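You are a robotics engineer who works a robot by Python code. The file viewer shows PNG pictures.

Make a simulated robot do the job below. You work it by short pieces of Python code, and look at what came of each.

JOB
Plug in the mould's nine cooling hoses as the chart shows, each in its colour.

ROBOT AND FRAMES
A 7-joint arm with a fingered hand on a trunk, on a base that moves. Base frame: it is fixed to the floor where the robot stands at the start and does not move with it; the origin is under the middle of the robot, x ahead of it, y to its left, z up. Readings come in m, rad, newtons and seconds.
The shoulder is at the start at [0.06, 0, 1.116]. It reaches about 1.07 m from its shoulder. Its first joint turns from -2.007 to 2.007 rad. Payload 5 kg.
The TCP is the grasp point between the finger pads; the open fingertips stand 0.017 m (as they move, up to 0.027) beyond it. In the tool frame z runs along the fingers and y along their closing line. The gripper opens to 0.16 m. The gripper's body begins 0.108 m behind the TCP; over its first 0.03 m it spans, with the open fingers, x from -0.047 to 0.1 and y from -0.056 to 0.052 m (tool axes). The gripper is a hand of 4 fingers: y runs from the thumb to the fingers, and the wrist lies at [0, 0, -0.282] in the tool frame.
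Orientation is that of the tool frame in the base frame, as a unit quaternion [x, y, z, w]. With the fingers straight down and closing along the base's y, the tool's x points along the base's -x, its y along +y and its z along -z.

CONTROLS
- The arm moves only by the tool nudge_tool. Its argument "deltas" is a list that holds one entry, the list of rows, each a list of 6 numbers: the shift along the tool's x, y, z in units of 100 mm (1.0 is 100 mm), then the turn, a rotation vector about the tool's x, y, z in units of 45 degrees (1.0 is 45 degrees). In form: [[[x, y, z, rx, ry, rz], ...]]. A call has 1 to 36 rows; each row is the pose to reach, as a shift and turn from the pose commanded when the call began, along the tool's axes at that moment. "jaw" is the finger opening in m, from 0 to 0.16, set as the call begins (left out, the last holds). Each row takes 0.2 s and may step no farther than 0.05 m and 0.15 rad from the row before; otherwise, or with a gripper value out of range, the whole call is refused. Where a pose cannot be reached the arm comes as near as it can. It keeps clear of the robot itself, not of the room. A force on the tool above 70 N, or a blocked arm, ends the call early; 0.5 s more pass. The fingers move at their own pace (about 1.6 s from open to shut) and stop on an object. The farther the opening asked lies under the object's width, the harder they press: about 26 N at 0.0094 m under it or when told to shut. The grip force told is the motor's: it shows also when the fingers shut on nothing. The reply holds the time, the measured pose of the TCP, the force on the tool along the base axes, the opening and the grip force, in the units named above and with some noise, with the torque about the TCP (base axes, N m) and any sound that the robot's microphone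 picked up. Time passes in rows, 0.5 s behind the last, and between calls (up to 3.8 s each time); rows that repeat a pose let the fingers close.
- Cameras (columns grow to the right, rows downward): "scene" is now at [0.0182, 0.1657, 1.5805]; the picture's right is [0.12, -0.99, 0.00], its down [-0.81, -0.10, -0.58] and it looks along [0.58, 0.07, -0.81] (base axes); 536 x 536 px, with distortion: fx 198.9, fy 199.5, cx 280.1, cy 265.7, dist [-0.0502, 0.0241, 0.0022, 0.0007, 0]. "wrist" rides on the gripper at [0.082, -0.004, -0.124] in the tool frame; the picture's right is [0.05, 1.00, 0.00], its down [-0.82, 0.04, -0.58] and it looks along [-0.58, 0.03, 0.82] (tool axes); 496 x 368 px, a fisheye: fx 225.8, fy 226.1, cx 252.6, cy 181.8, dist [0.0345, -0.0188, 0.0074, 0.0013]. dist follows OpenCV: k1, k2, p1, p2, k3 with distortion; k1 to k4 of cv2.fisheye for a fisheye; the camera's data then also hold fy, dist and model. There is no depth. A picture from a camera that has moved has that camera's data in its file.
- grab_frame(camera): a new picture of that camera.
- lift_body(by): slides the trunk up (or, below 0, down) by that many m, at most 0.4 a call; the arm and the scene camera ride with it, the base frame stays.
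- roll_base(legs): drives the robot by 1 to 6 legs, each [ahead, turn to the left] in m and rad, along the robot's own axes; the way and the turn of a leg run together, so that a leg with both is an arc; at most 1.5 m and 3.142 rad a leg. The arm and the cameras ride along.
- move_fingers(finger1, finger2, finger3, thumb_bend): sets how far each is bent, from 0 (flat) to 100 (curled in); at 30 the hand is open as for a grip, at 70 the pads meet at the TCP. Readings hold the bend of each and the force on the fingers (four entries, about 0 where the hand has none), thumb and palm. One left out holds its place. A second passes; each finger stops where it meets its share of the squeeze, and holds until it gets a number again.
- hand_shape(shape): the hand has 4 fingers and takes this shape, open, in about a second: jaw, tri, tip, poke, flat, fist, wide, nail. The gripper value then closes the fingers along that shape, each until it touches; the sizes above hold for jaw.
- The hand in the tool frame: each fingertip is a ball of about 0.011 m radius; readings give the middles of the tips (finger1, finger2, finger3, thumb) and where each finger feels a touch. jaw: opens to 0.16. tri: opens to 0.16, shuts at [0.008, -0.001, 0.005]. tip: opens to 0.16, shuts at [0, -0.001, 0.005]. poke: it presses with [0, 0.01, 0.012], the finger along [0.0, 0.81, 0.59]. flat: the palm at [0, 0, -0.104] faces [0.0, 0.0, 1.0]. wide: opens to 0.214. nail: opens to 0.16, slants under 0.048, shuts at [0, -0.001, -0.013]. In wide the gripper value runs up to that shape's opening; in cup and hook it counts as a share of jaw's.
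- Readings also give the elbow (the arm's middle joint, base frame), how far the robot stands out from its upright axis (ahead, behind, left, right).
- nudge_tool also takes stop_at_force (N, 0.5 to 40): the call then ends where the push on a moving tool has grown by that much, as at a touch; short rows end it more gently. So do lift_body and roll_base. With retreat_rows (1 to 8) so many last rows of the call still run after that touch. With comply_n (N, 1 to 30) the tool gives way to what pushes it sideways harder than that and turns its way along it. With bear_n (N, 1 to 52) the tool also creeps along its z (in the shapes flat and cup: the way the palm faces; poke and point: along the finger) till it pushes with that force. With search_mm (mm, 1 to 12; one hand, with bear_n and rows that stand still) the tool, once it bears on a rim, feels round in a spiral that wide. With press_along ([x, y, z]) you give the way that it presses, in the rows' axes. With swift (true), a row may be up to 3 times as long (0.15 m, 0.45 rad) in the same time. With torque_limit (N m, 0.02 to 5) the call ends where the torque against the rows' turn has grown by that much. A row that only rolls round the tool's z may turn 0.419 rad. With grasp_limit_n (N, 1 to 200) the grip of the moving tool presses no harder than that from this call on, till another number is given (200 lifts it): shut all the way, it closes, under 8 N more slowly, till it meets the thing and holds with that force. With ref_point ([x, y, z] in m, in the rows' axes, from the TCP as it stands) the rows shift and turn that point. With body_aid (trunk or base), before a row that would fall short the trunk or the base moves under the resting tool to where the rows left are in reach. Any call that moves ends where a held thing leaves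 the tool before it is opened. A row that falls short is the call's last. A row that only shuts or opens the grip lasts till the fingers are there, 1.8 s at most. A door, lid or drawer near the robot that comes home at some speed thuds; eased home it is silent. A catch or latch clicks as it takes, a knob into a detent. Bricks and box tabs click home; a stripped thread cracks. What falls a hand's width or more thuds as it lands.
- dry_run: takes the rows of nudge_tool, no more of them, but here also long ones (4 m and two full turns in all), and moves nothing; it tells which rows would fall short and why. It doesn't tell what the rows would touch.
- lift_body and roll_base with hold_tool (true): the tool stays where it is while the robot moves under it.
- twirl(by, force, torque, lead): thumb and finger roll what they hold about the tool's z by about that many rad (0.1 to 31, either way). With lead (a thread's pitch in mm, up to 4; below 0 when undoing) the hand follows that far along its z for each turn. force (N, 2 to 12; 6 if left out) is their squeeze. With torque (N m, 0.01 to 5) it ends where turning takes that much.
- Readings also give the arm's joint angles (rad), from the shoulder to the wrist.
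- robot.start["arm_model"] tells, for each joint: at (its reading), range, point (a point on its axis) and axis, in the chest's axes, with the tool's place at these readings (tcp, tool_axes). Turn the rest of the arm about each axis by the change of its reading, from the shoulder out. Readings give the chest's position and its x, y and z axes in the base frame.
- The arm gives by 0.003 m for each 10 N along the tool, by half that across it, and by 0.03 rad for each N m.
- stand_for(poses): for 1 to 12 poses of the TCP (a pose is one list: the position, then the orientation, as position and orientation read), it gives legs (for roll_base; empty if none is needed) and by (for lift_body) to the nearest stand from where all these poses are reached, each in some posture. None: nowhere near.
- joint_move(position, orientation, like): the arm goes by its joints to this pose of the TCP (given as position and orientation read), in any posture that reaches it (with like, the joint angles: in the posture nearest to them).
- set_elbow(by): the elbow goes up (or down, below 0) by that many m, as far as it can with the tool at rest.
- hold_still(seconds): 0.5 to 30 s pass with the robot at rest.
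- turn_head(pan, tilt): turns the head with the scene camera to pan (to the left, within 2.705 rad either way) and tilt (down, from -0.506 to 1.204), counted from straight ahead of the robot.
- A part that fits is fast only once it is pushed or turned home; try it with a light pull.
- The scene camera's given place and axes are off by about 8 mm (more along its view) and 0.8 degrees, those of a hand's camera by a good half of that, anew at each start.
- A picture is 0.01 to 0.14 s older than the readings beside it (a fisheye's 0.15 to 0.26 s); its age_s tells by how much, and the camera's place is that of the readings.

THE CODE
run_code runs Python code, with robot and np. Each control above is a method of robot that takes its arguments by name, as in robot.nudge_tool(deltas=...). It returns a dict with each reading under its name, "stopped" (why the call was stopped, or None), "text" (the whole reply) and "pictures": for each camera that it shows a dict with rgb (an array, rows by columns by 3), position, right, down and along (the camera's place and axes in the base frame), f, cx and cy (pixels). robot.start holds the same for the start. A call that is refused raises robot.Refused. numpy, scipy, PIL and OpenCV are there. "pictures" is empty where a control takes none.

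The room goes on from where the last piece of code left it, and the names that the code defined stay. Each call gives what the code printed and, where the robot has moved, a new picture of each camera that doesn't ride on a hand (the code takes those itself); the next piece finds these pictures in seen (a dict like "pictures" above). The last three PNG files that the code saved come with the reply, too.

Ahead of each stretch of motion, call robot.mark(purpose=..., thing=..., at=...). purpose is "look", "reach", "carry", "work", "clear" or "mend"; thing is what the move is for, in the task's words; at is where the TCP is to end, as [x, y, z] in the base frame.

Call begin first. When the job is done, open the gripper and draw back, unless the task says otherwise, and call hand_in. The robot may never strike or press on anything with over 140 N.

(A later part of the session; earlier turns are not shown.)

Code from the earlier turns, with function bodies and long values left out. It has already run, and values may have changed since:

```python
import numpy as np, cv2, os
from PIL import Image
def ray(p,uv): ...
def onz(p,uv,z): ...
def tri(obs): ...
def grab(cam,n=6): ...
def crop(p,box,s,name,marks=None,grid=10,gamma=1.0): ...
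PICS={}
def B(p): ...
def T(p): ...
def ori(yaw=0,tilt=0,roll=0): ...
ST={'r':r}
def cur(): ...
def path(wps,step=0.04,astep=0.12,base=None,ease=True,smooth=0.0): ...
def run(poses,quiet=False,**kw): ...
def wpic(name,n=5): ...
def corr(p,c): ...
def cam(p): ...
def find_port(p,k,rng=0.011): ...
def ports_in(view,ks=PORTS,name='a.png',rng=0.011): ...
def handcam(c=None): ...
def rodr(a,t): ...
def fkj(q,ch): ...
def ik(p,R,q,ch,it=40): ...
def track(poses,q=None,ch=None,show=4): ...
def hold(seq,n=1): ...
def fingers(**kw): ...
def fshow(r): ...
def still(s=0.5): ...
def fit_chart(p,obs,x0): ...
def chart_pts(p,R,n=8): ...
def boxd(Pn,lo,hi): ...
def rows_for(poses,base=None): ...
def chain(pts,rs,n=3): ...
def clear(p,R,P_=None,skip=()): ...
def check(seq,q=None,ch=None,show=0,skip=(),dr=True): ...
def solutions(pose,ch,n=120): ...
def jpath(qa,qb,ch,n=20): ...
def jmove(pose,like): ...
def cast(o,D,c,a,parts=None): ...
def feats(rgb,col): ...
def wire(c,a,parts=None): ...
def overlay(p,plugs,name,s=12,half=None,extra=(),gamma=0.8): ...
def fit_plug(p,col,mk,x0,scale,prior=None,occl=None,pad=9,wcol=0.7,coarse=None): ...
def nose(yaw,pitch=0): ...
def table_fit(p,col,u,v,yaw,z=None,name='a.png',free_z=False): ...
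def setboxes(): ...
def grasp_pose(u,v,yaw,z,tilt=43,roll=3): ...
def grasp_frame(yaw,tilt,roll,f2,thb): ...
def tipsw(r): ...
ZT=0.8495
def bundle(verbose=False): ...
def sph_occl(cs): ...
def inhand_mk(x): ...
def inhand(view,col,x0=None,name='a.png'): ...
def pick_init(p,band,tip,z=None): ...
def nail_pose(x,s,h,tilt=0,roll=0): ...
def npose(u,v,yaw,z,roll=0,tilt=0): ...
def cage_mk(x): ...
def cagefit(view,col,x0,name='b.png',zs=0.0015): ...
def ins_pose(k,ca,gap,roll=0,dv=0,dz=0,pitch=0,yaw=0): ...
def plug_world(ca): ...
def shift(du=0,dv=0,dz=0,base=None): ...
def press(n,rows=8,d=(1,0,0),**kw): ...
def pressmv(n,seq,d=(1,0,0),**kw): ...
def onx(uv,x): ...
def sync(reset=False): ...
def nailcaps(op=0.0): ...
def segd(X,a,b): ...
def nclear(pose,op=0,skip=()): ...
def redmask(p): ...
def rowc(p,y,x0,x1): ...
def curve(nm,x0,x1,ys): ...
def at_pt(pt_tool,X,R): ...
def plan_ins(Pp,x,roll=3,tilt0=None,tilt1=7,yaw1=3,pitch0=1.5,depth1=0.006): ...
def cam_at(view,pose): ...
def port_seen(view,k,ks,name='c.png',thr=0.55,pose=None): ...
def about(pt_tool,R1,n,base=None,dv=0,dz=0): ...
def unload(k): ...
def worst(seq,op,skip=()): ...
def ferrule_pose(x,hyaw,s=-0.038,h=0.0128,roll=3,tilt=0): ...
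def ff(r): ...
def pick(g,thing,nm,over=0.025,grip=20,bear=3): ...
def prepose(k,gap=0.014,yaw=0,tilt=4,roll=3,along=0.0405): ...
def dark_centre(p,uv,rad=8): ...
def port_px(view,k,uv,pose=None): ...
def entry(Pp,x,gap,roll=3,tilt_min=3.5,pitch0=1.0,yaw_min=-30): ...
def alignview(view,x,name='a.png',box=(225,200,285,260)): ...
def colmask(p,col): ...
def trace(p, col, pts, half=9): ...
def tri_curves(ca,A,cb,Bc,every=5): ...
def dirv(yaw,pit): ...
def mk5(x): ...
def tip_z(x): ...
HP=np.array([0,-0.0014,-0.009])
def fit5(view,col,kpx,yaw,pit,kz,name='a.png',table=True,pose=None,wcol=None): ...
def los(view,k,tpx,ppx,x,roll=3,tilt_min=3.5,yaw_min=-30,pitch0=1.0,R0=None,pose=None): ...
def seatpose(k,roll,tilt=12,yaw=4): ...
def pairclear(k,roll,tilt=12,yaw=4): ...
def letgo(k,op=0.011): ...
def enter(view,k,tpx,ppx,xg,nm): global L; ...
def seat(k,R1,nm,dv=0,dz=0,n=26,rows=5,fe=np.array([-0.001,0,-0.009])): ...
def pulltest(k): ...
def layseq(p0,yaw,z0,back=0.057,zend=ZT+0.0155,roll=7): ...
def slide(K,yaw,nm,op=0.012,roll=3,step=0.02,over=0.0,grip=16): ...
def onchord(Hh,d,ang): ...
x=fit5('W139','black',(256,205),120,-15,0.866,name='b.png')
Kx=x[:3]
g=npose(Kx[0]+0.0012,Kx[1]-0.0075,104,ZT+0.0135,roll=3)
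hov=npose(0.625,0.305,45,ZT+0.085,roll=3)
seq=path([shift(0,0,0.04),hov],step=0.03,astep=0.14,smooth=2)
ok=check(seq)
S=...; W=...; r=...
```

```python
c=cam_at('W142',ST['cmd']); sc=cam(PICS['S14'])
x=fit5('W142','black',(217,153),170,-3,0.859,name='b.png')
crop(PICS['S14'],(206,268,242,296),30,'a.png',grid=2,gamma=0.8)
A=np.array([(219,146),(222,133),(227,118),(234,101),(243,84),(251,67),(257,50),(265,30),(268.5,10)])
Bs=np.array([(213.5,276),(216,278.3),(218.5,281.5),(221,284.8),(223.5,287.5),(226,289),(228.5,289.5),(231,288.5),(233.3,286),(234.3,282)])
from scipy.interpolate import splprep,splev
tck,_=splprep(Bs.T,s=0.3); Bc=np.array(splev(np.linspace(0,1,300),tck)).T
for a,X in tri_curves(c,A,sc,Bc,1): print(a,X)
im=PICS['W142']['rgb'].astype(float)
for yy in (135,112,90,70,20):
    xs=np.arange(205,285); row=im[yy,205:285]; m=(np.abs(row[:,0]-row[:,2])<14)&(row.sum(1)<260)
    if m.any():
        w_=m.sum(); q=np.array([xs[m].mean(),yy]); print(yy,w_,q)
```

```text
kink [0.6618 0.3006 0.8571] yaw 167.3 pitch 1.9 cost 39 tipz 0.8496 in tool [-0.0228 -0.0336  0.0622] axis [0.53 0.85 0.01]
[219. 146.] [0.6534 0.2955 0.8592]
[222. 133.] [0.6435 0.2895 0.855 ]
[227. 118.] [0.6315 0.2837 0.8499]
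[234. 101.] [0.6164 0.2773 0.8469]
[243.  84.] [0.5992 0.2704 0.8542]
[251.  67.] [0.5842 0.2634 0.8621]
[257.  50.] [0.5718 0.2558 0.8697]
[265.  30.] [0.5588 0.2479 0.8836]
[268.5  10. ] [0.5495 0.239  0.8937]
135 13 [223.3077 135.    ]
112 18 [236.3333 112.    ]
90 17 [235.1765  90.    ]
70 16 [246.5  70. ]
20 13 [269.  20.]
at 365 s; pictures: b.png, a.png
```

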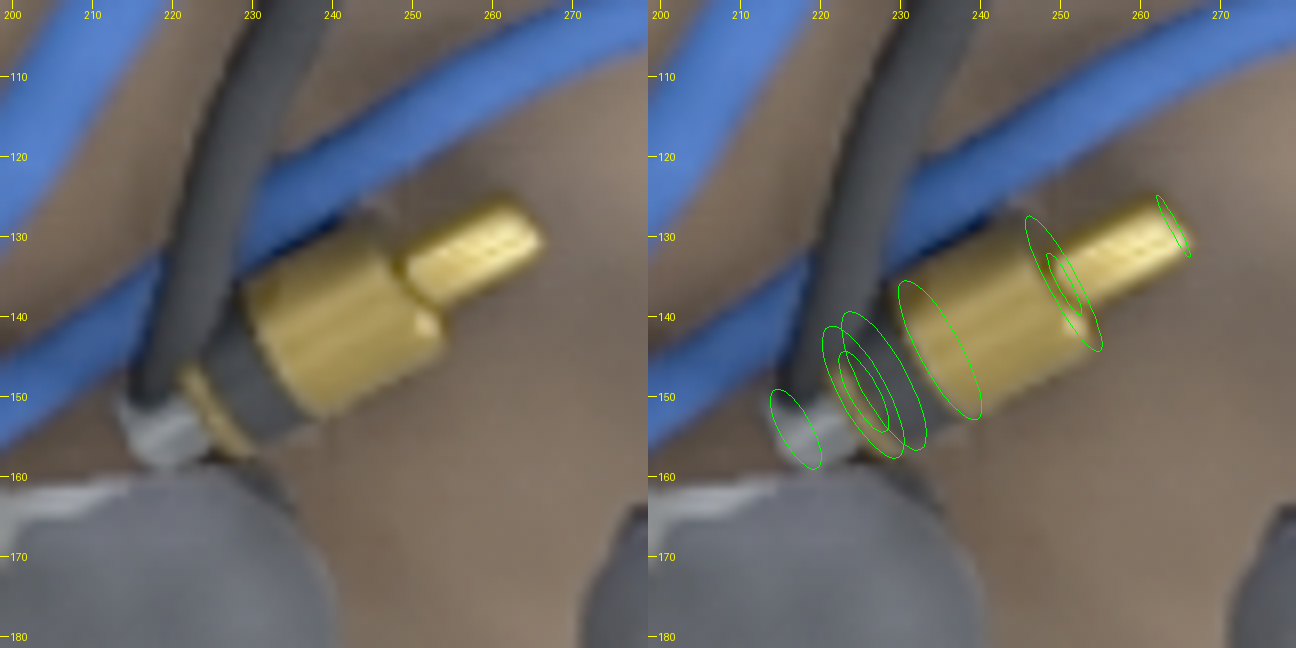

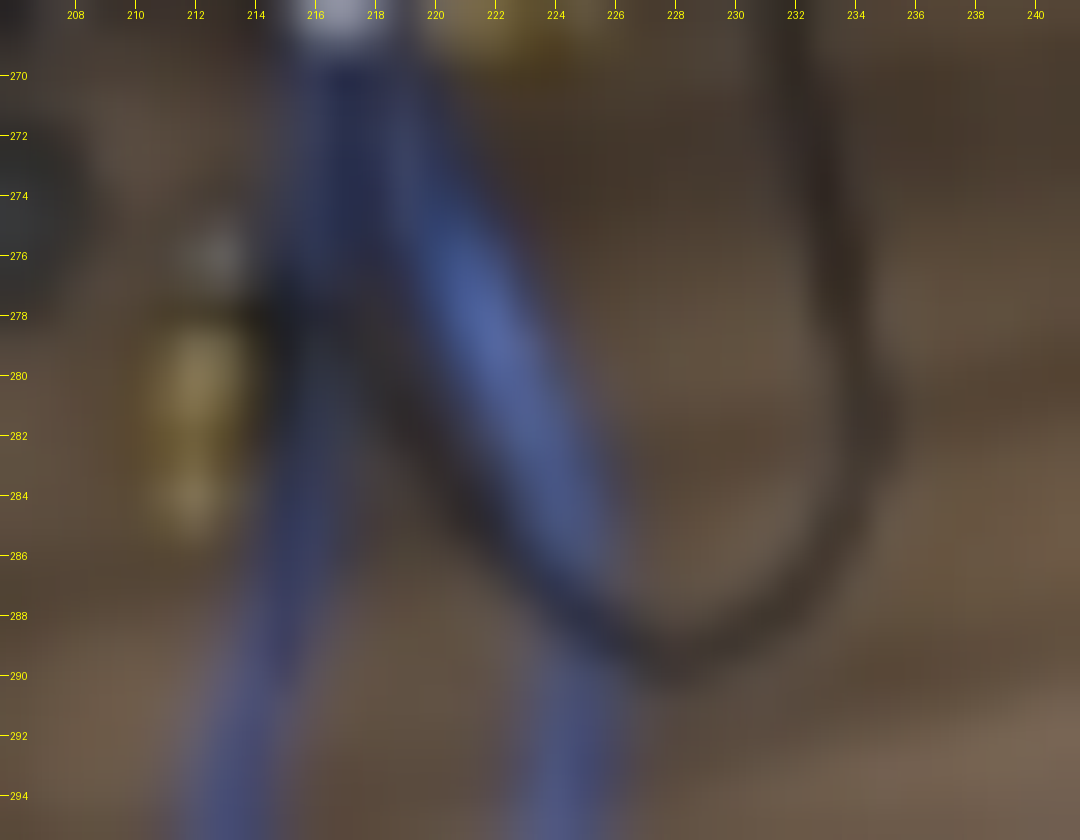

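```python
def widths(view,pts,pose=None,half=10,dia=0.0077,show=True):
    p=PICS[view]; c=cam_at(view,pose or p['tool']); im=p['rgb'].astype(np.float32); pts=np.array(pts,float)
    s=np.r_[0,np.cumsum(np.linalg.norm(np.diff(pts,axis=0),axis=1))]
    tck,_=splprep(pts.T,u=s,s=0,k=min(3,len(pts)-1)); out=[]
    for t in np.arange(2,s[-1]-1,6.0):
        q=np.array(splev(t,tck)); d=np.array(splev(t,tck,der=1)); d/=np.linalg.norm(d); n=np.array([-d[1],d[0]]); o=np.arange(-half,half+.01,0.1)
        v=np.mean([cv2.remap(im,(q[0]+k*d[0]+o*n[0]).astype(np.float32)[None],(q[1]+k*d[1]+o*n[1]).astype(np.float32)[None],cv2.INTER_CUBIC)[0] for k in(-2,-1,0,1,2)],0)
        gr=np.linalg.norm(np.gradient(cv2.GaussianBlur(v,(1,0),0,sigmaY=3) if False else v,axis=0),axis=1); gr=np.convolve(gr,np.hanning(9),'same')
        a=o[o<-2][np.argmax(gr[o<-2])]; b=o[o>2][np.argmax(gr[o>2])]
        ra,rb=ray(c,q+a*n),ray(c,q+b*n); ang=np.arccos(ra@rb); dist=dia/2/np.sin(ang/2); m=ra+rb; m/=np.linalg.norm(m)
        X=T(c['position']+m*dist); out.append((q+n*(a+b)/2,b-a,dist,X,T(m)))
        if show: print((q+n*(a+b)/2).round(1),'w %.1f d %.3f'%(b-a,dist),X.round(4))
    return out
o1=widths('W142',[(218,148),(222,133),(227,118),(234,101),(243,84),(251,67),(257,50),(265,30),(268.5,10)])
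print(); o2=widths('W142',[(250,114),(270,104),(290,98),(305,92),(320,76)],half=7)
```

```text
[218.5 146.1] w 7.7 d 0.227 [0.6606 0.2999 0.8427]
[221.  140.5] w 8.5 d 0.206 [0.6481 0.2929 0.8592]
[223.  134.9] w 9.1 d 0.193 [0.6392 0.2877 0.8692]
[226.4 129.7] w 13.0 d 0.135 [0.617  0.2732 0.9206]
[226.2 123.4] w 9.4 d 0.187 [0.6295 0.282  0.8705]
[228.9 118. ] w 11.8 d 0.149 [0.6152 0.2727 0.9045]
[230.3 112.1] w 9.5 d 0.186 [0.6207 0.278  0.8684]
[233.  106.8] w 10.1 d 0.175 [0.614  0.2744 0.8773]
[235.5 101.4] w 10.0 d 0.178 [0.6103 0.2733 0.874 ]
[238.1  96.1] w 10.2 d 0.175 [0.6056 0.2713 0.876 ]
[240.6  90.6] w 10.2 d 0.175 [0.6016 0.2698 0.8745]
[243.4  85.3] w 10.5 d 0.171 [0.5968 0.2677 0.878 ]
[246.2  79.9] w 10.3 d 0.175 [0.593  0.2668 0.8733]
[249.   74.6] w 11.2 d 0.161 [0.5878 0.2635 0.8859]
[248.9  68. ] w 16.2 d 0.112 [0.5822 0.2543 0.934 ]
[253.3  63.3] w 11.0 d 0.166 [0.5804 0.2603 0.8803]
[255.1  57.6] w 11.7 d 0.157 [0.5767 0.2572 0.8891]
[257.1  51.9] w 11.7 d 0.158 [0.5731 0.2553 0.8882]
[259.2  46.3] w 11.7 d 0.159 [0.5695 0.2535 0.8874]
[261.6  40.8] w 11.8 d 0.158 [0.5659 0.2517 0.888 ]
[264.   35.3] w 12.0 d 0.156 [0.5624 0.2498 0.8898]
[266.1  29.7] w 12.1 d 0.156 [0.5588 0.2479 0.8901]
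[267.9  23.9] w 12.6 d 0.151 [0.5561 0.2456 0.8953]
[269.1  17.9] w 12.9 d 0.149 [0.5534 0.2431 0.898 ]
[269.5  11.7] w 12.7 d 0.153 [0.5501 0.2403 0.8951]

[252.9 114.6] w 8.3 d 0.212 [0.6134 0.299  0.8447]
[257.9 111.4] w 8.2 d 0.215 [0.6085 0.3009 0.8415]
[263.1 108.9] w 8.2 d 0.215 [0.6034 0.3025 0.841 ]
[268.5 106.6] w 8.1 d 0.218 [0.5985 0.3051 0.8382]
[273.9 104.2] w 7.4 d 0.239 [0.5948 0.313  0.8182]
[279.4 102.1] w 7.2 d 0.246 [0.5893 0.3173 0.8118]
[285.3 100.8] w 7.5 d 0.237 [0.5833 0.3172 0.8213]
[291.1  98.9] w 7.4 d 0.241 [0.5776 0.3206 0.8183]
[296.8  96.7] w 7.5 d 0.238 [0.5716 0.3217 0.8211]
[302.4  94.3] w 7.6 d 0.236 [0.5657 0.3226 0.8237]
[307.4  91. ] w 7.3 d 0.248 [0.5587 0.3269 0.8137]
[312.1  87.4] w 8.0 d 0.228 [0.5543 0.3199 0.8329]
[316.2  82.9] w 7.8 d 0.235 [0.5475 0.3214 0.8263]
[319.9  77.6] w 7.4 d 0.249 [0.5392 0.324  0.8135]
at 365 s; pictures: none, as the robot has not moved
```

```python
Hp=np.array([0.612,0.274,0.884]); g=at_pt(HP,Hp,ori(28,-8,0))
r=run(hold(path([shift(0,0,0.028,base=g)],step=0.02),1),jaw=0.016); ff(r); sync()
W=wpic('W143',4); crop(W,(160,20,360,240),5,'a.png',grid=10,gamma=0.7)
```

```text
t 366.6 uvz [0.6107 0.2737 0.9023] F(uvz) [0.2 0.  0.6] Tq [-0.02 -0.03  0.  ] gap 0.0159 grip 0.1 stop None
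   q [-0.578, 1.028, 0.536, 1.292, -0.869, 1.304, -1.642] elbow [0.394 0.058 1.374] chest z 1.2059
   >> joints allow a turn about the tool's z of: [6.109, -1.396]
   >> stops so far: 1, the hardest at 97 N
   [0.2232 0.0139 0.6   ] ['finger forces: [0.0, 0.0, 0.0, 0.1, 0.1, 0.0]'] [] []
at 367 s; pictures: scene, a.png
```

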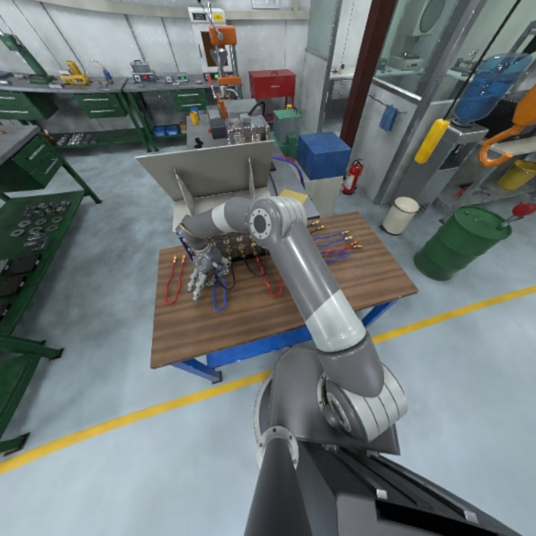

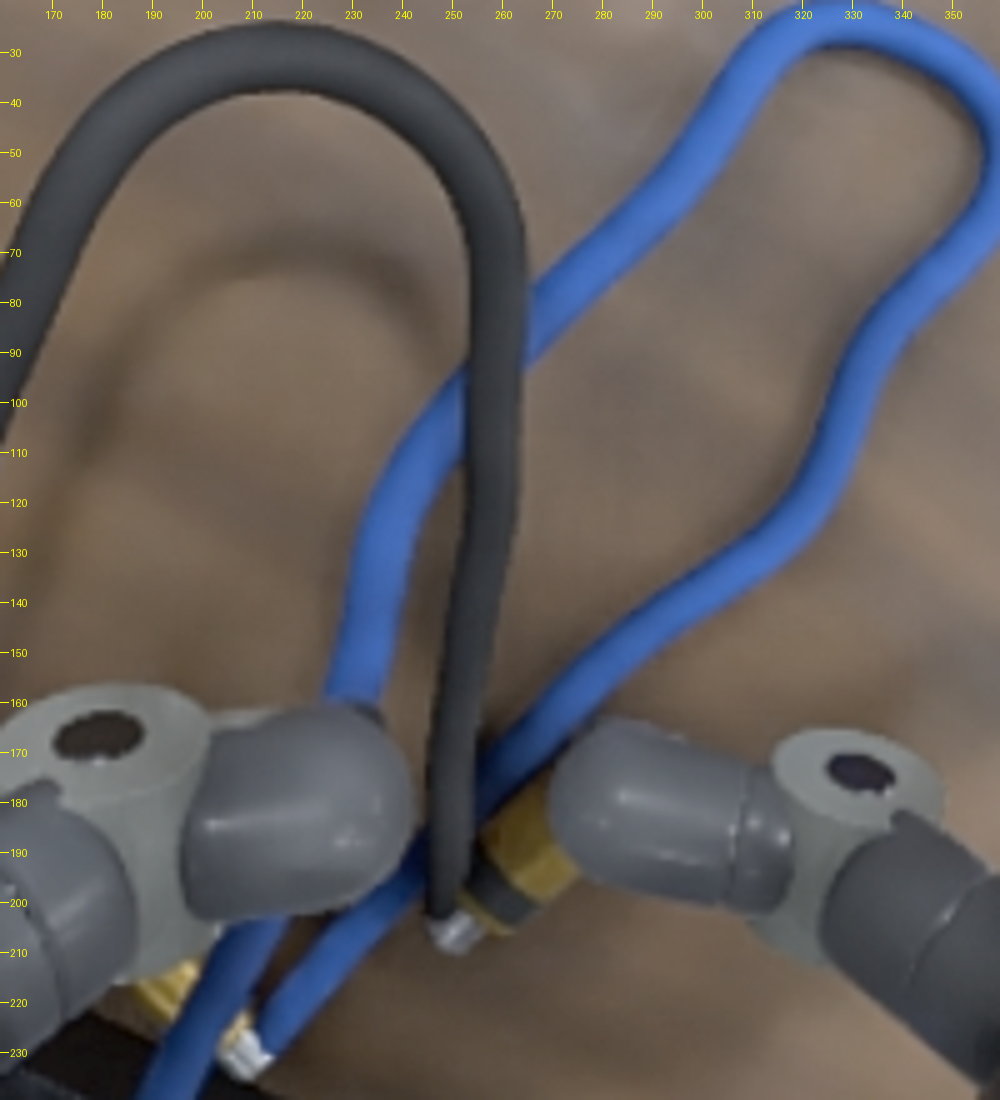

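```python
c2=cam_at('W143',ST['cmd'])
ob=widths('W143',[(275,158),(290,146),(305,136),(318,126),(326,110),(331,95)],half=7,show=False,pose=ST['cmd'])
rat=[np.linalg.norm(onz(c2,o[0],ZT+0.0037)-c2['position'])/o[2] for o in ob]; print(np.round(rat,2)); kk=np.median(rat); print('dia',0.0077*kk)
o1=widths('W143',[(249.3,190),(249.8,170),(252,152),(255.5,135),(258,115),(258.7,95),(259,75)],half=8,dia=0.0077*kk,pose=ST['cmd'])
print('blue plugged'); o3=widths('W143',[(229,162),(232.5,148),(235,135),(238.5,120),(244,108)],half=9,dia=0.0077*kk,pose=ST['cmd'])
print(T(tri([(c,(217,153.5)),(c2,(249,205))])[0]))
```

```text
[0.95 0.89 0.88 0.9  1.07 0.86 0.83 0.91 0.84 0.89 0.88 0.91 1.07 1.04 0.89]
dia 0.006872802504293181
[248. 188.] w 12.0 d 0.129 [0.6136 0.2714 0.9243]
[249.1 182. ] w 10.0 d 0.155 [0.621  0.2763 0.8997]
[249.2 176. ] w 9.7 d 0.160 [0.6196 0.2756 0.8935]
[249.6 170. ] w 9.7 d 0.160 [0.6162 0.2739 0.8916]
[250.4 164. ] w 9.7 d 0.160 [0.6126 0.2724 0.8899]
[250.1 157.9] w 8.0 d 0.194 [0.6199 0.2766 0.8563]
[252.5 152.2] w 10.7 d 0.146 [0.6009 0.2672 0.9006]
[253.4 146.3] w 10.3 d 0.151 [0.599  0.2668 0.8938]
[254.4 140.4] w 10.3 d 0.152 [0.5955 0.2655 0.8923]
[255.3 134.5] w 10.5 d 0.149 [0.5913 0.2638 0.8937]
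[256.5 128.6] w 10.9 d 0.144 [0.5867 0.2618 0.8978]
[257.6 122.7] w 11.1 d 0.142 [0.5829 0.2602 0.8991]
[258.  116.7] w 12.0 d 0.132 [0.5781 0.2573 0.9084]
[258.  110.6] w 12.1 d 0.131 [0.5751 0.2555 0.9085]
[258.1 104.7] w 12.1 d 0.131 [0.5722 0.2538 0.9075]
[258.   98.7] w 12.0 d 0.133 [0.5694 0.2522 0.9055]
[258.   92.7] w 12.0 d 0.133 [0.5664 0.2505 0.9046]
[259.1  86.7] w 11.9 d 0.135 [0.5632 0.2494 0.9027]
[259.2  80.7] w 11.8 d 0.137 [0.5601 0.2477 0.9008]
blue plugged
[229.5 160.1] w 12.3 d 0.127 [0.6052 0.2546 0.9205]
[231.2 154.3] w 11.3 d 0.138 [0.606  0.255  0.9087]
[232.7 148.5] w 10.9 d 0.143 [0.6044 0.2547 0.9025]
[234.2 142.7] w 9.8 d 0.159 [0.6057 0.2553 0.8858]
[235.  136.7] w 10.9 d 0.144 [0.5977 0.2525 0.8998]
[235.9 130.8] w 11.0 d 0.143 [0.594  0.2511 0.8997]
[237.5 125. ] w 10.6 d 0.148 [0.5917 0.2506 0.8933]
[239.5 119.4] w 10.8 d 0.146 [0.5875 0.2498 0.8949]
[242.3 114.2] w 11.0 d 0.143 [0.5834 0.2496 0.8965]
[0.6604 0.2992 0.8592]
at 367 s; pictures: none, as the robot has not moved
```

```python
g=shift(0.001,0,-0.021)
r=run(path([g],step=0.012),jaw=0.016); ff(r)
W=wpic('W144',2)
r=run([g,g],jaw=0.0,grasp_limit_n=15); ff(r); print(r['fingertips'])
W2=wpic('W145',2)
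a=crop(W,(170,110,340,270),4,None,grid=10,gamma=0.6); b=crop(W2,(170,110,340,270),4,None,grid=10,gamma=0.6)
o=Image.new('RGB',(a.width*2,a.height)); o.paste(a,(0,0)); o.paste(b,(a.width,0)); o.save('a.png')
```

```text
t 367.6 uvz [0.6113 0.2749 0.8824] F(uvz) [1.1 0.5 1.4] Tq [-0.03  0.    0.03] gap 0.0161 grip 0.0 stop None
   q [-0.583, 1.059, 0.527, 1.283, -0.873, 1.274, -1.63] elbow [0.4   0.058 1.364] chest z 1.206
   >> joints allow a turn about the tool's z of: [5.934, -1.396]
   >> stops so far: 1, the hardest at 97 N
   [1.0881 0.5159 1.4   ] ['finger forces: [0.0, 0.0, 0.0, 0.0, 0.0, 0.0]'] [] []
t 369.1 uvz [0.6114 0.2732 0.8828] F(uvz) [ 0.6 -0.2  1.1] Tq [ 0.02 -0.03  0.01] gap 0.0 grip 8.8 stop None
   q [-0.583, 1.061, 0.527, 1.285, -0.873, 1.272, -1.628] elbow [0.4   0.058 1.364] chest z 1.2059
   >> joints allow a turn about the tool's z of: [5.934, -1.396]
   >> stops so far: 1, the hardest at 97 N
   [ 0.4881 -0.6417  1.    ] ['finger forces: [0.1, 0.0, 0.1, 0.0, 0.0, 0.1]'] [] []
[[0.03, 0.1244, -0.015], [-0.0002, 0.0081, -0.0098], [-0.0306, 0.1208, -0.0116], [-0.0002, -0.0096, -0.0124]]
at 370 s; pictures: scene, a.png
```

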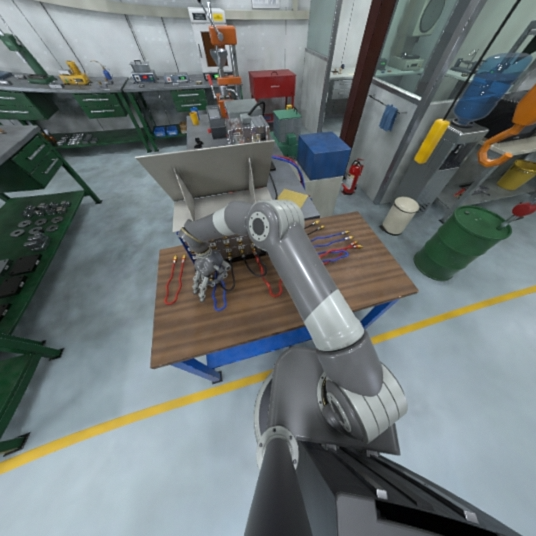

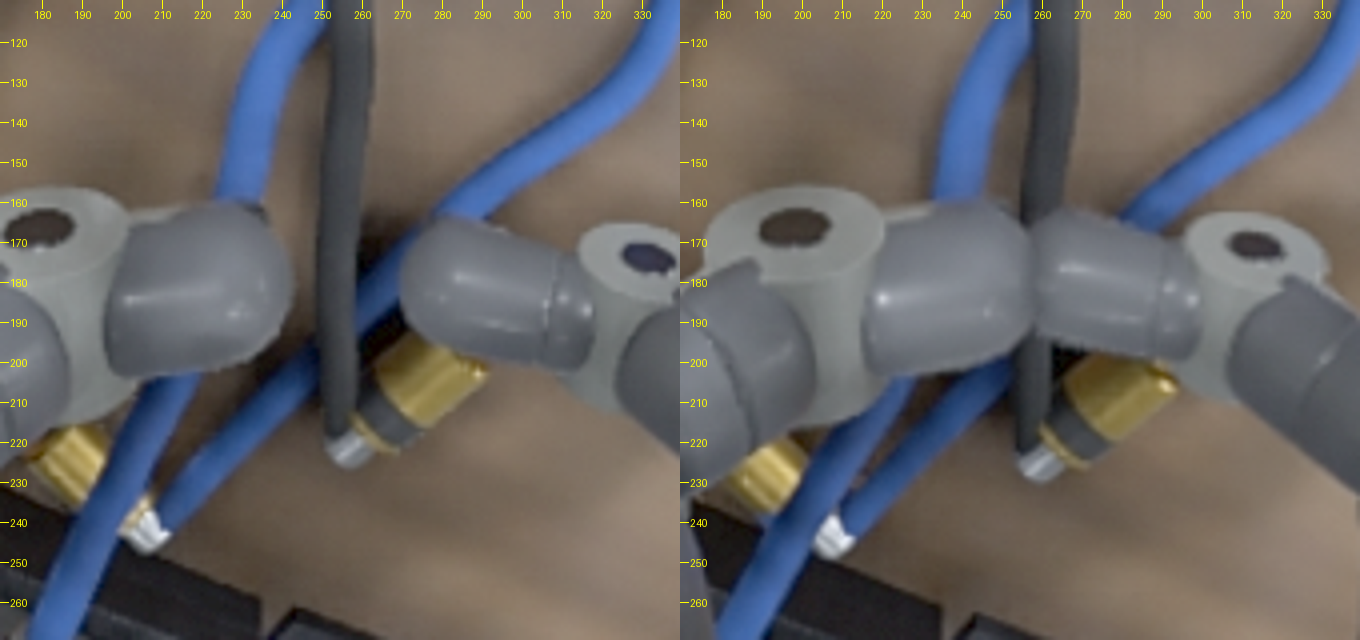

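```python
g=shift(0.001,0.0005,-0.015)
r=run([ST['cmd']]+path([g],step=0.008),jaw=0.016); ff(r)
W=wpic('W146',3); crop(W,(170,110,340,270),6,'a.png',grid=10,gamma=0.6)
```

```text
t 374.0 uvz [0.614  0.2754 0.869 ] F(uvz) [ 1.5 -0.6  4.5] Tq [-0.04 -0.07  0.05] gap 0.016 grip 0.1 stop None
   q [-0.592, 1.086, 0.517, 1.272, -0.876, 1.251, -1.611] elbow [0.404 0.063 1.355] chest z 1.206
   >> joints allow a turn about the tool's z of: [5.934, -1.396]
   >> stops so far: 1, the hardest at 97 N
   [ 1.4728 -0.6252  4.5   ] ['finger forces: [0.0, 0.1, 0.0, 0.0, 0.0, 0.0]'] [] []
at 374 s; pictures: scene, a.png
```

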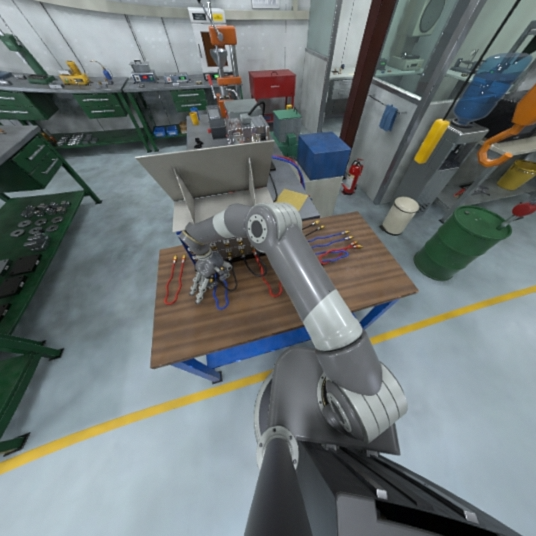

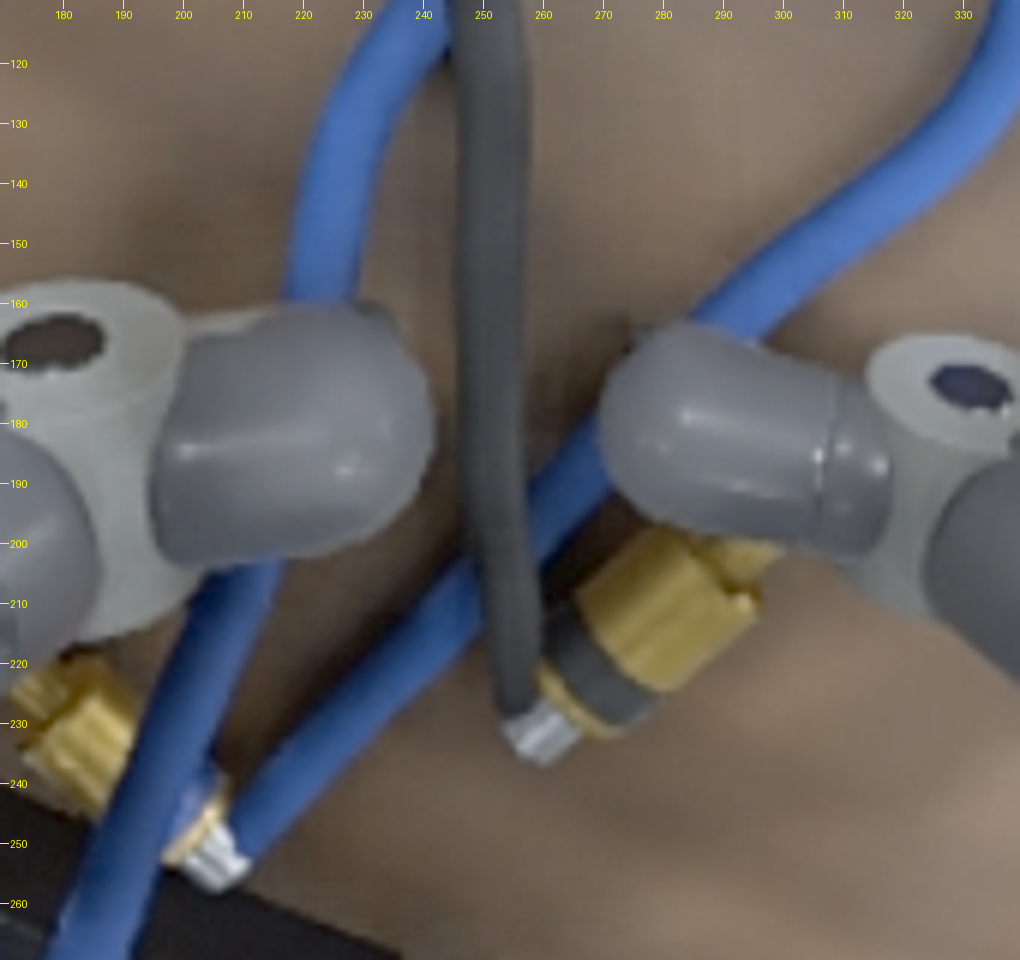

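```python
g=shift(0,0,-0.005)
r=run([g],jaw=0.016,quiet=True); ff(r)
r=run([g,g],jaw=0.0,grasp_limit_n=15); ff(r); print(r['fingertips'])
W=wpic('W147',2); crop(W,(170,110,340,270),6,'a.png',grid=10,gamma=0.6)
```

```text
[1.3894 0.7139 4.2   ] ['finger forces: [0.0, 0.0, 0.0, 0.0, 0.0, 0.0]'] [] []
t 376.2 uvz [0.6147 0.2734 0.8647] F(uvz) [ 1.9 -0.5  4.4] Tq [-0.07 -0.08  0.  ] gap 0.0 grip 14.8 stop None
   q [-0.592, 1.093, 0.515, 1.271, -0.876, 1.244, -1.607] elbow [0.403 0.063 1.354] chest z 1.2059
   >> joints allow a turn about the tool's z of: [5.934, -1.396]
   >> stops so far: 1, the hardest at 97 N
   [ 2.6417 -0.6868  3.5   ] ['finger forces: [0.0, 0.0, 0.1, 0.1, 0.0, 0.0]'] [] []
[[0.0309, 0.1194, -0.0108], [0.0, 0.004, -0.0124], [-0.0304, 0.119, -0.0101], [-0.0004, -0.0099, -0.0149]]
at 377 s; pictures: scene, a.png
```

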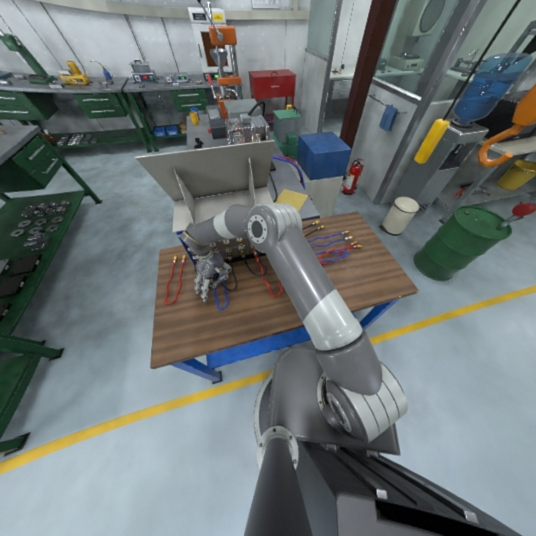

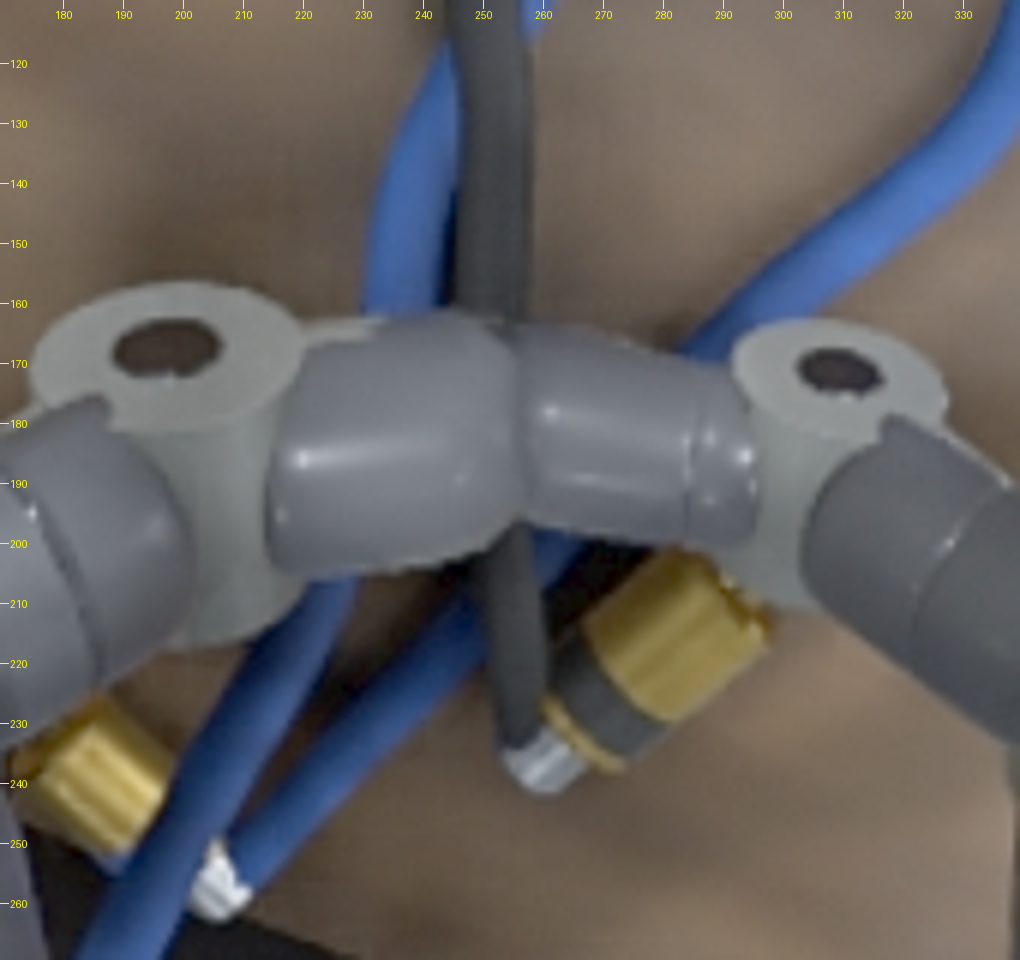

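```python
Hp=np.array([0.560,0.247,0.902]); g=at_pt(HP,Hp,ori(32,0,2))
seq=path([shift(0,0,0.03),shift(-0.01,-0.005,0.05),shift(0,0,0.028,base=g)],step=0.022,smooth=2)
robot.mark(purpose='mend',thing='black hose, behind its crossing with the blue one',at=[float(x) for x in g[0]])
r=run(hold(seq,1),jaw=0.018); ff(r); sync(True)
W=wpic('W148',4); crop(W,(140,20,380,260),4.5,'a.png',grid=10,gamma=0.7)
```

```text
t 379.2 uvz [0.5596 0.2486 0.9195] F(uvz) [0.1 0.2 0.2] Tq [ 0.03  0.02 -0.01] gap 0.0186 grip 0.0 stop None
   q [-0.433, 0.813, 0.607, 1.709, -0.812, 0.937, -1.487] elbow [0.358 0.008 1.449] chest z 1.2059
   >> joints allow a turn about the tool's z of: [6.283, -1.571]
   >> stops so far: 1, the hardest at 97 N
   [0.0781 0.1841 0.2   ] ['finger forces: [0.0, 0.0, 0.1, 0.1, 0.0, 0.1]'] [] []
at 379 s; pictures: scene, a.png
```

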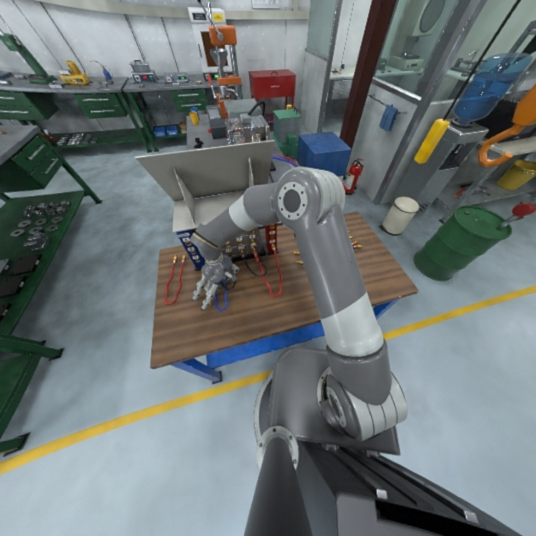

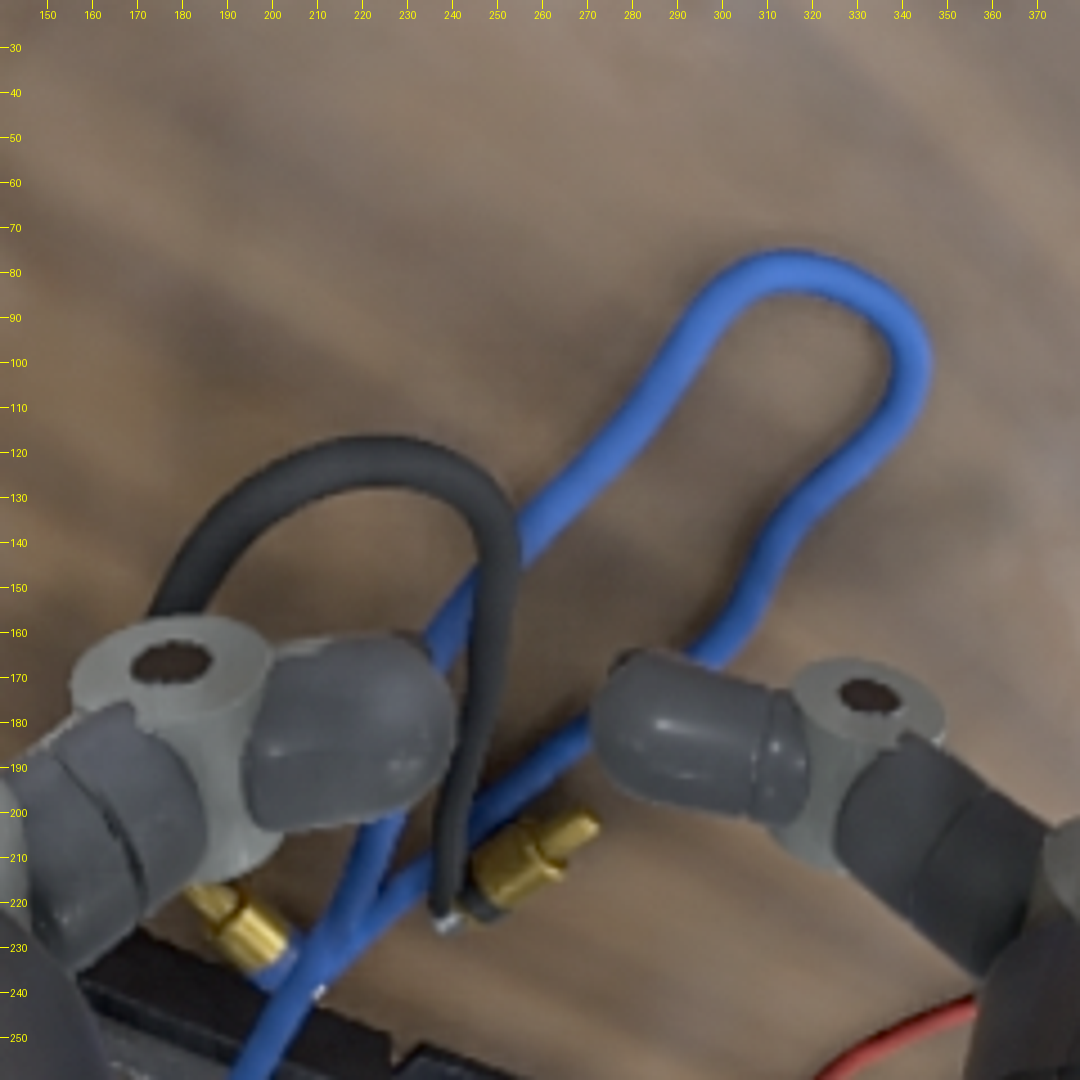

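```python
o1=widths('W148',[(241,200),(245,180),(248.5,160),(250,143),(246,131),(236,124),(224,122),(210,124),(196,131),(185,143),(178,155)],half=8,dia=0.0069,pose=ST['cmd'])
print('blue'); o3=widths('W148',[(258,137),(268,128),(279,116),(288,101),(298,87)],half=8,dia=0.0069,pose=ST['cmd'])
```

```text
[240.3 197.8] w 7.9 d 0.198 [0.6036 0.2655 0.8919]
[242.2 192.1] w 7.1 d 0.220 [0.6109 0.2722 0.8714]
[243.9 186.3] w 7.1 d 0.220 [0.6063 0.2711 0.868 ]
[245.2 180.4] w 8.5 d 0.183 [0.5844 0.258  0.8942]
[246.2 174.5] w 7.6 d 0.205 [0.5906 0.2633 0.8735]
[247.6 168.7] w 8.8 d 0.177 [0.574  0.2534 0.8942]
[248.1 162.7] w 9.7 d 0.161 [0.5637 0.2467 0.9058]
[248.7 156.7] w 9.1 d 0.172 [0.5646 0.2481 0.8942]
[249.6 150.8] w 9.4 d 0.166 [0.559  0.245  0.8968]
[250.3 144.8] w 10.2 d 0.154 [0.5509 0.2399 0.9063]
[249.8 138.6] w 10.5 d 0.149 [0.5466 0.2365 0.9082]
[247.7 132.8] w 10.6 d 0.148 [0.544  0.2332 0.9077]
[243.7 128.3] w 11.1 d 0.142 [0.5412 0.2281 0.9126]
[238.4 125.1] w 11.3 d 0.139 [0.5406 0.2239 0.9142]
[232.7 123.2] w 11.7 d 0.135 [0.54   0.2197 0.9183]
[226.8 122.2] w 11.9 d 0.132 [0.5407 0.2161 0.9203]
[220.8 122.2] w 11.9 d 0.132 [0.5425 0.2132 0.9206]
[214.8 123. ] w 12.5 d 0.126 [0.5423 0.2099 0.9269]
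[209.1 124.7] w 12.1 d 0.130 [0.5461 0.2079 0.9238]
[203.7 127.2] w 12.4 d 0.127 [0.5474 0.2058 0.9276]
[198.5 130.2] w 12.2 d 0.129 [0.5509 0.2042 0.9268]
[193.8 133.7] w 12.2 d 0.129 [0.5536 0.2029 0.9281]
[189.7 137.9] w 12.2 d 0.129 [0.5565 0.2019 0.9295]
[185.9 142.5] w 12.1 d 0.130 [0.5599 0.2013 0.9301]
[182.7 147.7] w 12.0 d 0.131 [0.5634 0.2011 0.9309]
[179.7 152.8] w 11.6 d 0.136 [0.5687 0.2011 0.9287]
blue
[259.5 135.7] w 8.6 d 0.183 [0.5513 0.25   0.8775]
[263.6 131.3] w 9.0 d 0.175 [0.5446 0.2487 0.8835]
[268.2 127.4] w 8.1 d 0.195 [0.5452 0.2558 0.8644]
[272.6 123.3] w 8.2 d 0.193 [0.5398 0.2563 0.8652]
[276.6 118.8] w 8.3 d 0.191 [0.5346 0.2565 0.8659]
[280.5 114.3] w 8.3 d 0.192 [0.5297 0.2572 0.8645]
[284.  109.4] w 9.2 d 0.174 [0.5221 0.2517 0.8807]
[287.1 104.2] w 9.2 d 0.174 [0.5177 0.2516 0.8793]
[290.9  99.5] w 9.1 d 0.177 [0.5134 0.2526 0.8764]
[294.2  94.6] w 7.9 d 0.204 [0.5107 0.2608 0.8497]
[297.6  89.9] w 8.1 d 0.200 [0.5054 0.2593 0.8535]
at 379 s; pictures: none, as the robot has not moved
```

```python
Hp=np.array([0.562,0.247,0.898]); g=at_pt(HP,Hp,ori(58,-10,1))
seq=path([shift(0,0,0.025,base=g),g],step=0.015,astep=0.13)
r=run(seq,jaw=0.02); ff(r)
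W=wpic('W149',3); crop(W,(150,90,350,270),5.5,'a.png',grid=10,gamma=0.7)
```

```text
t 380.9 uvz [0.5588 0.2472 0.8914] F(uvz) [-0.5  0.3 -1. ] Tq [-0.   -0.01  0.02] gap 0.0203 grip 0.0 stop None
   q [-0.531, 0.956, 0.585, 1.527, -0.967, 1.215, -1.976] elbow [0.383 0.04  1.402] chest z 1.2059
   >> joints allow a turn about the tool's z of: [6.283, -1.047]
   >> stops so far: 1, the hardest at 97 N
   [-0.5132  0.3265 -1.    ] ['finger forces: [0.0, 0.0, 0.1, 0.1, 0.0, 0.0]'] [] []
at 381 s; pictures: scene, a.png
```

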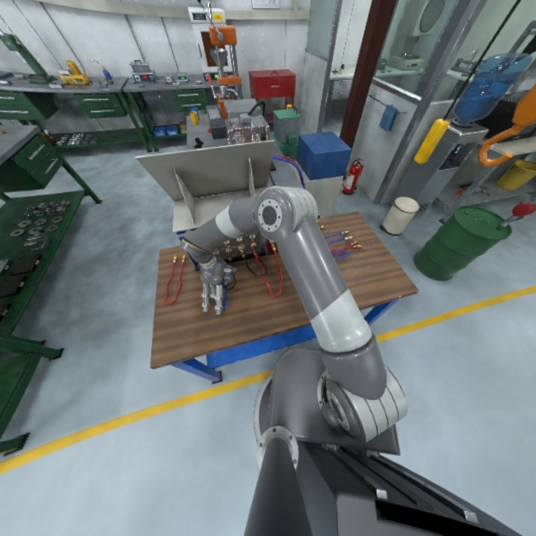

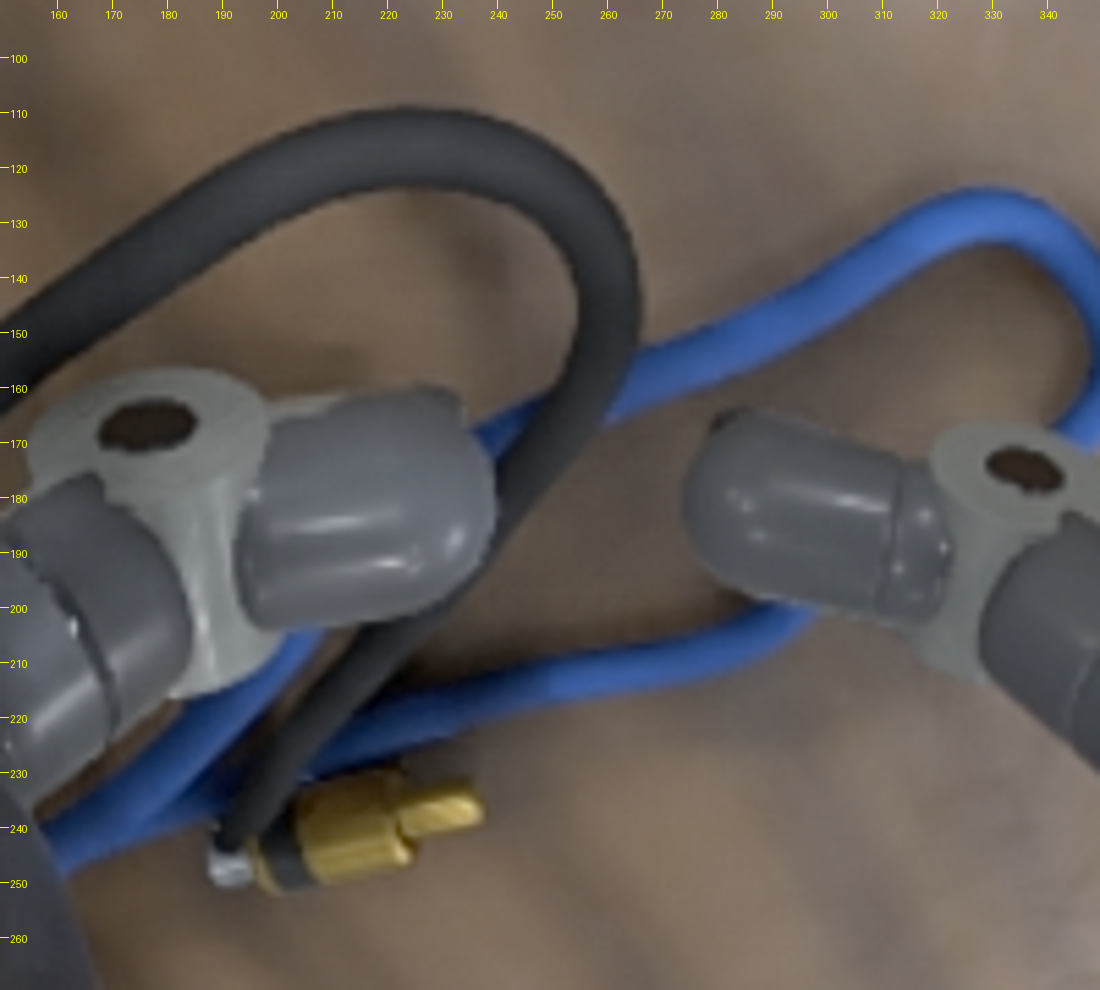

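```python
o1=widths('W149',[(243,180),(251,169),(257,158),(260,146),(258,133),(250,123),(238,117.5),(224,116)],half=9,dia=0.0069,pose=ST['cmd'])
pz=ST['cmd']
for o in o1: print((pz[1].T@(B(o[3])-pz[0])).round(4),end=' ')
print('blue'); o3=widths('W149',[(267,157.5),(280,153.5),(295,146),(310,135)],half=8,dia=0.0069,pose=ST['cmd'])
```

```text
[243.1 177.6] w 10.3 d 0.151 [0.5691 0.2477 0.888 ]
[246.8 172.9] w 10.7 d 0.146 [0.5645 0.2445 0.8919]
[249.6 167.6] w 13.5 d 0.116 [0.5561 0.2327 0.9186]
[254.  163.4] w 11.3 d 0.138 [0.5564 0.2395 0.8968]
[257.2 158.2] w 11.7 d 0.134 [0.5527 0.2364 0.9001]
[259.4 152.6] w 12.0 d 0.130 [0.5496 0.2334 0.9021]
[260.7 146.6] w 12.4 d 0.126 [0.547  0.2298 0.905 ]
[259.8 140.5] w 12.0 d 0.131 [0.5461 0.2278 0.8998]
[257.9 134.8] w 13.4 d 0.117 [0.5445 0.2215 0.912 ]
[255.1 129.7] w 13.4 d 0.117 [0.5445 0.2185 0.9112]
[251.3 125.3] w 13.7 d 0.115 [0.5449 0.2152 0.9131]
[246.6 121.7] w 14.0 d 0.112 [0.5458 0.2121 0.9151]
[241.3 119.2] w 14.7 d 0.107 [0.5469 0.209  0.9202]
[235.6 117.5] w 14.9 d 0.106 [0.5487 0.2068 0.9215]
[229.6 116.7] w 15.1 d 0.104 [0.5506 0.205  0.9229]
[-0.0061 -0.0072  0.    ] [-0.0003 -0.0049 -0.0029] [ 0.0186 -0.0036 -0.0267] [ 0.009  -0.0007 -0.0062] [ 0.0141  0.0009 -0.0086] [ 0.0185  0.0019 -0.0099] [ 0.0234  0.0023 -0.0119] [ 0.0246  0.002  -0.0064] [ 0.0329  0.0002 -0.0174] [ 0.0352 -0.0014 -0.0162] [ 0.0381 -0.0035 -0.0177] [ 0.0405 -0.0059 -0.0193] [ 0.0435 -0.0083 -0.024 ] [ 0.0446 -0.011  -0.0252] [ 0.0454 -0.0136 -0.0265] blue
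[269.  157.4] w 10.2 d 0.153 [0.5479 0.2461 0.8818]
[274.6 155.1] w 9.7 d 0.161 [0.5442 0.2493 0.8741]
[280.2 153. ] w 10.1 d 0.155 [0.5398 0.2478 0.8799]
[285.9 151. ] w 9.6 d 0.164 [0.5357 0.2513 0.8722]
[291.3 148.3] w 9.8 d 0.161 [0.5315 0.2503 0.8751]
[296.5 145.3] w 9.8 d 0.161 [0.5272 0.2502 0.8748]
[301.6 142.1] w 9.9 d 0.160 [0.5231 0.2494 0.8761]
[306.6 138.7] w 9.8 d 0.162 [0.5186 0.2496 0.8743]
at 381 s; pictures: none, as the robot has not moved
```

```python
g=at_pt(np.array([0,0.0005,-0.0095]),np.array([0.5535,0.2375,0.898]),ori(62,-12,1))
r=run(path([g],step=0.01),jaw=0.016,quiet=True); ff(r)
W=wpic('W150',2)
r=run([g,g],jaw=0.0,grasp_limit_n=15); ff(r); print(r['fingertips'])
W2=wpic('W151',2)
a=crop(W,(170,110,340,270),4,None,grid=10,gamma=0.6); b=crop(W2,(170,110,340,270),4,None,grid=10,gamma=0.6)
o=Image.new('RGB',(a.width*2,a.height)); o.paste(a,(0,0)); o.paste(b,(a.width,0)); o.save('a.png')
```

```text
[ 0.8563 -0.798  -0.3   ] ['finger forces: [0.0, 0.1, 0.0, 0.0, 0.0, 0.0]'] [] []
t 383.5 uvz [0.5513 0.2374 0.8893] F(uvz) [-0.3  0.1 -0.3] Tq [-0.02 -0.05 -0.04] gap 0.0003 grip 14.5 stop None
   q [-0.538, 0.949, 0.578, 1.545, -0.99, 1.239, -2.032] elbow [0.383 0.044 1.402] chest z 1.2059
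   >> joints allow a turn about the tool's z of: [6.283, -1.047]
   >> stops so far: 1, the hardest at 97 N
   [-1.1523 -0.9231 -0.2   ] ['finger forces: [0.0, 0.0, 0.1, 0.0, 0.1, 0.1]'] [] []
[[0.0303, 0.1152, -0.0062], [-0.0001, 0.0102, -0.0102], [-0.0306, 0.1168, -0.0081], [0.0008, -0.0126, -0.0116]]
at 384 s; pictures: scene, a.png
```

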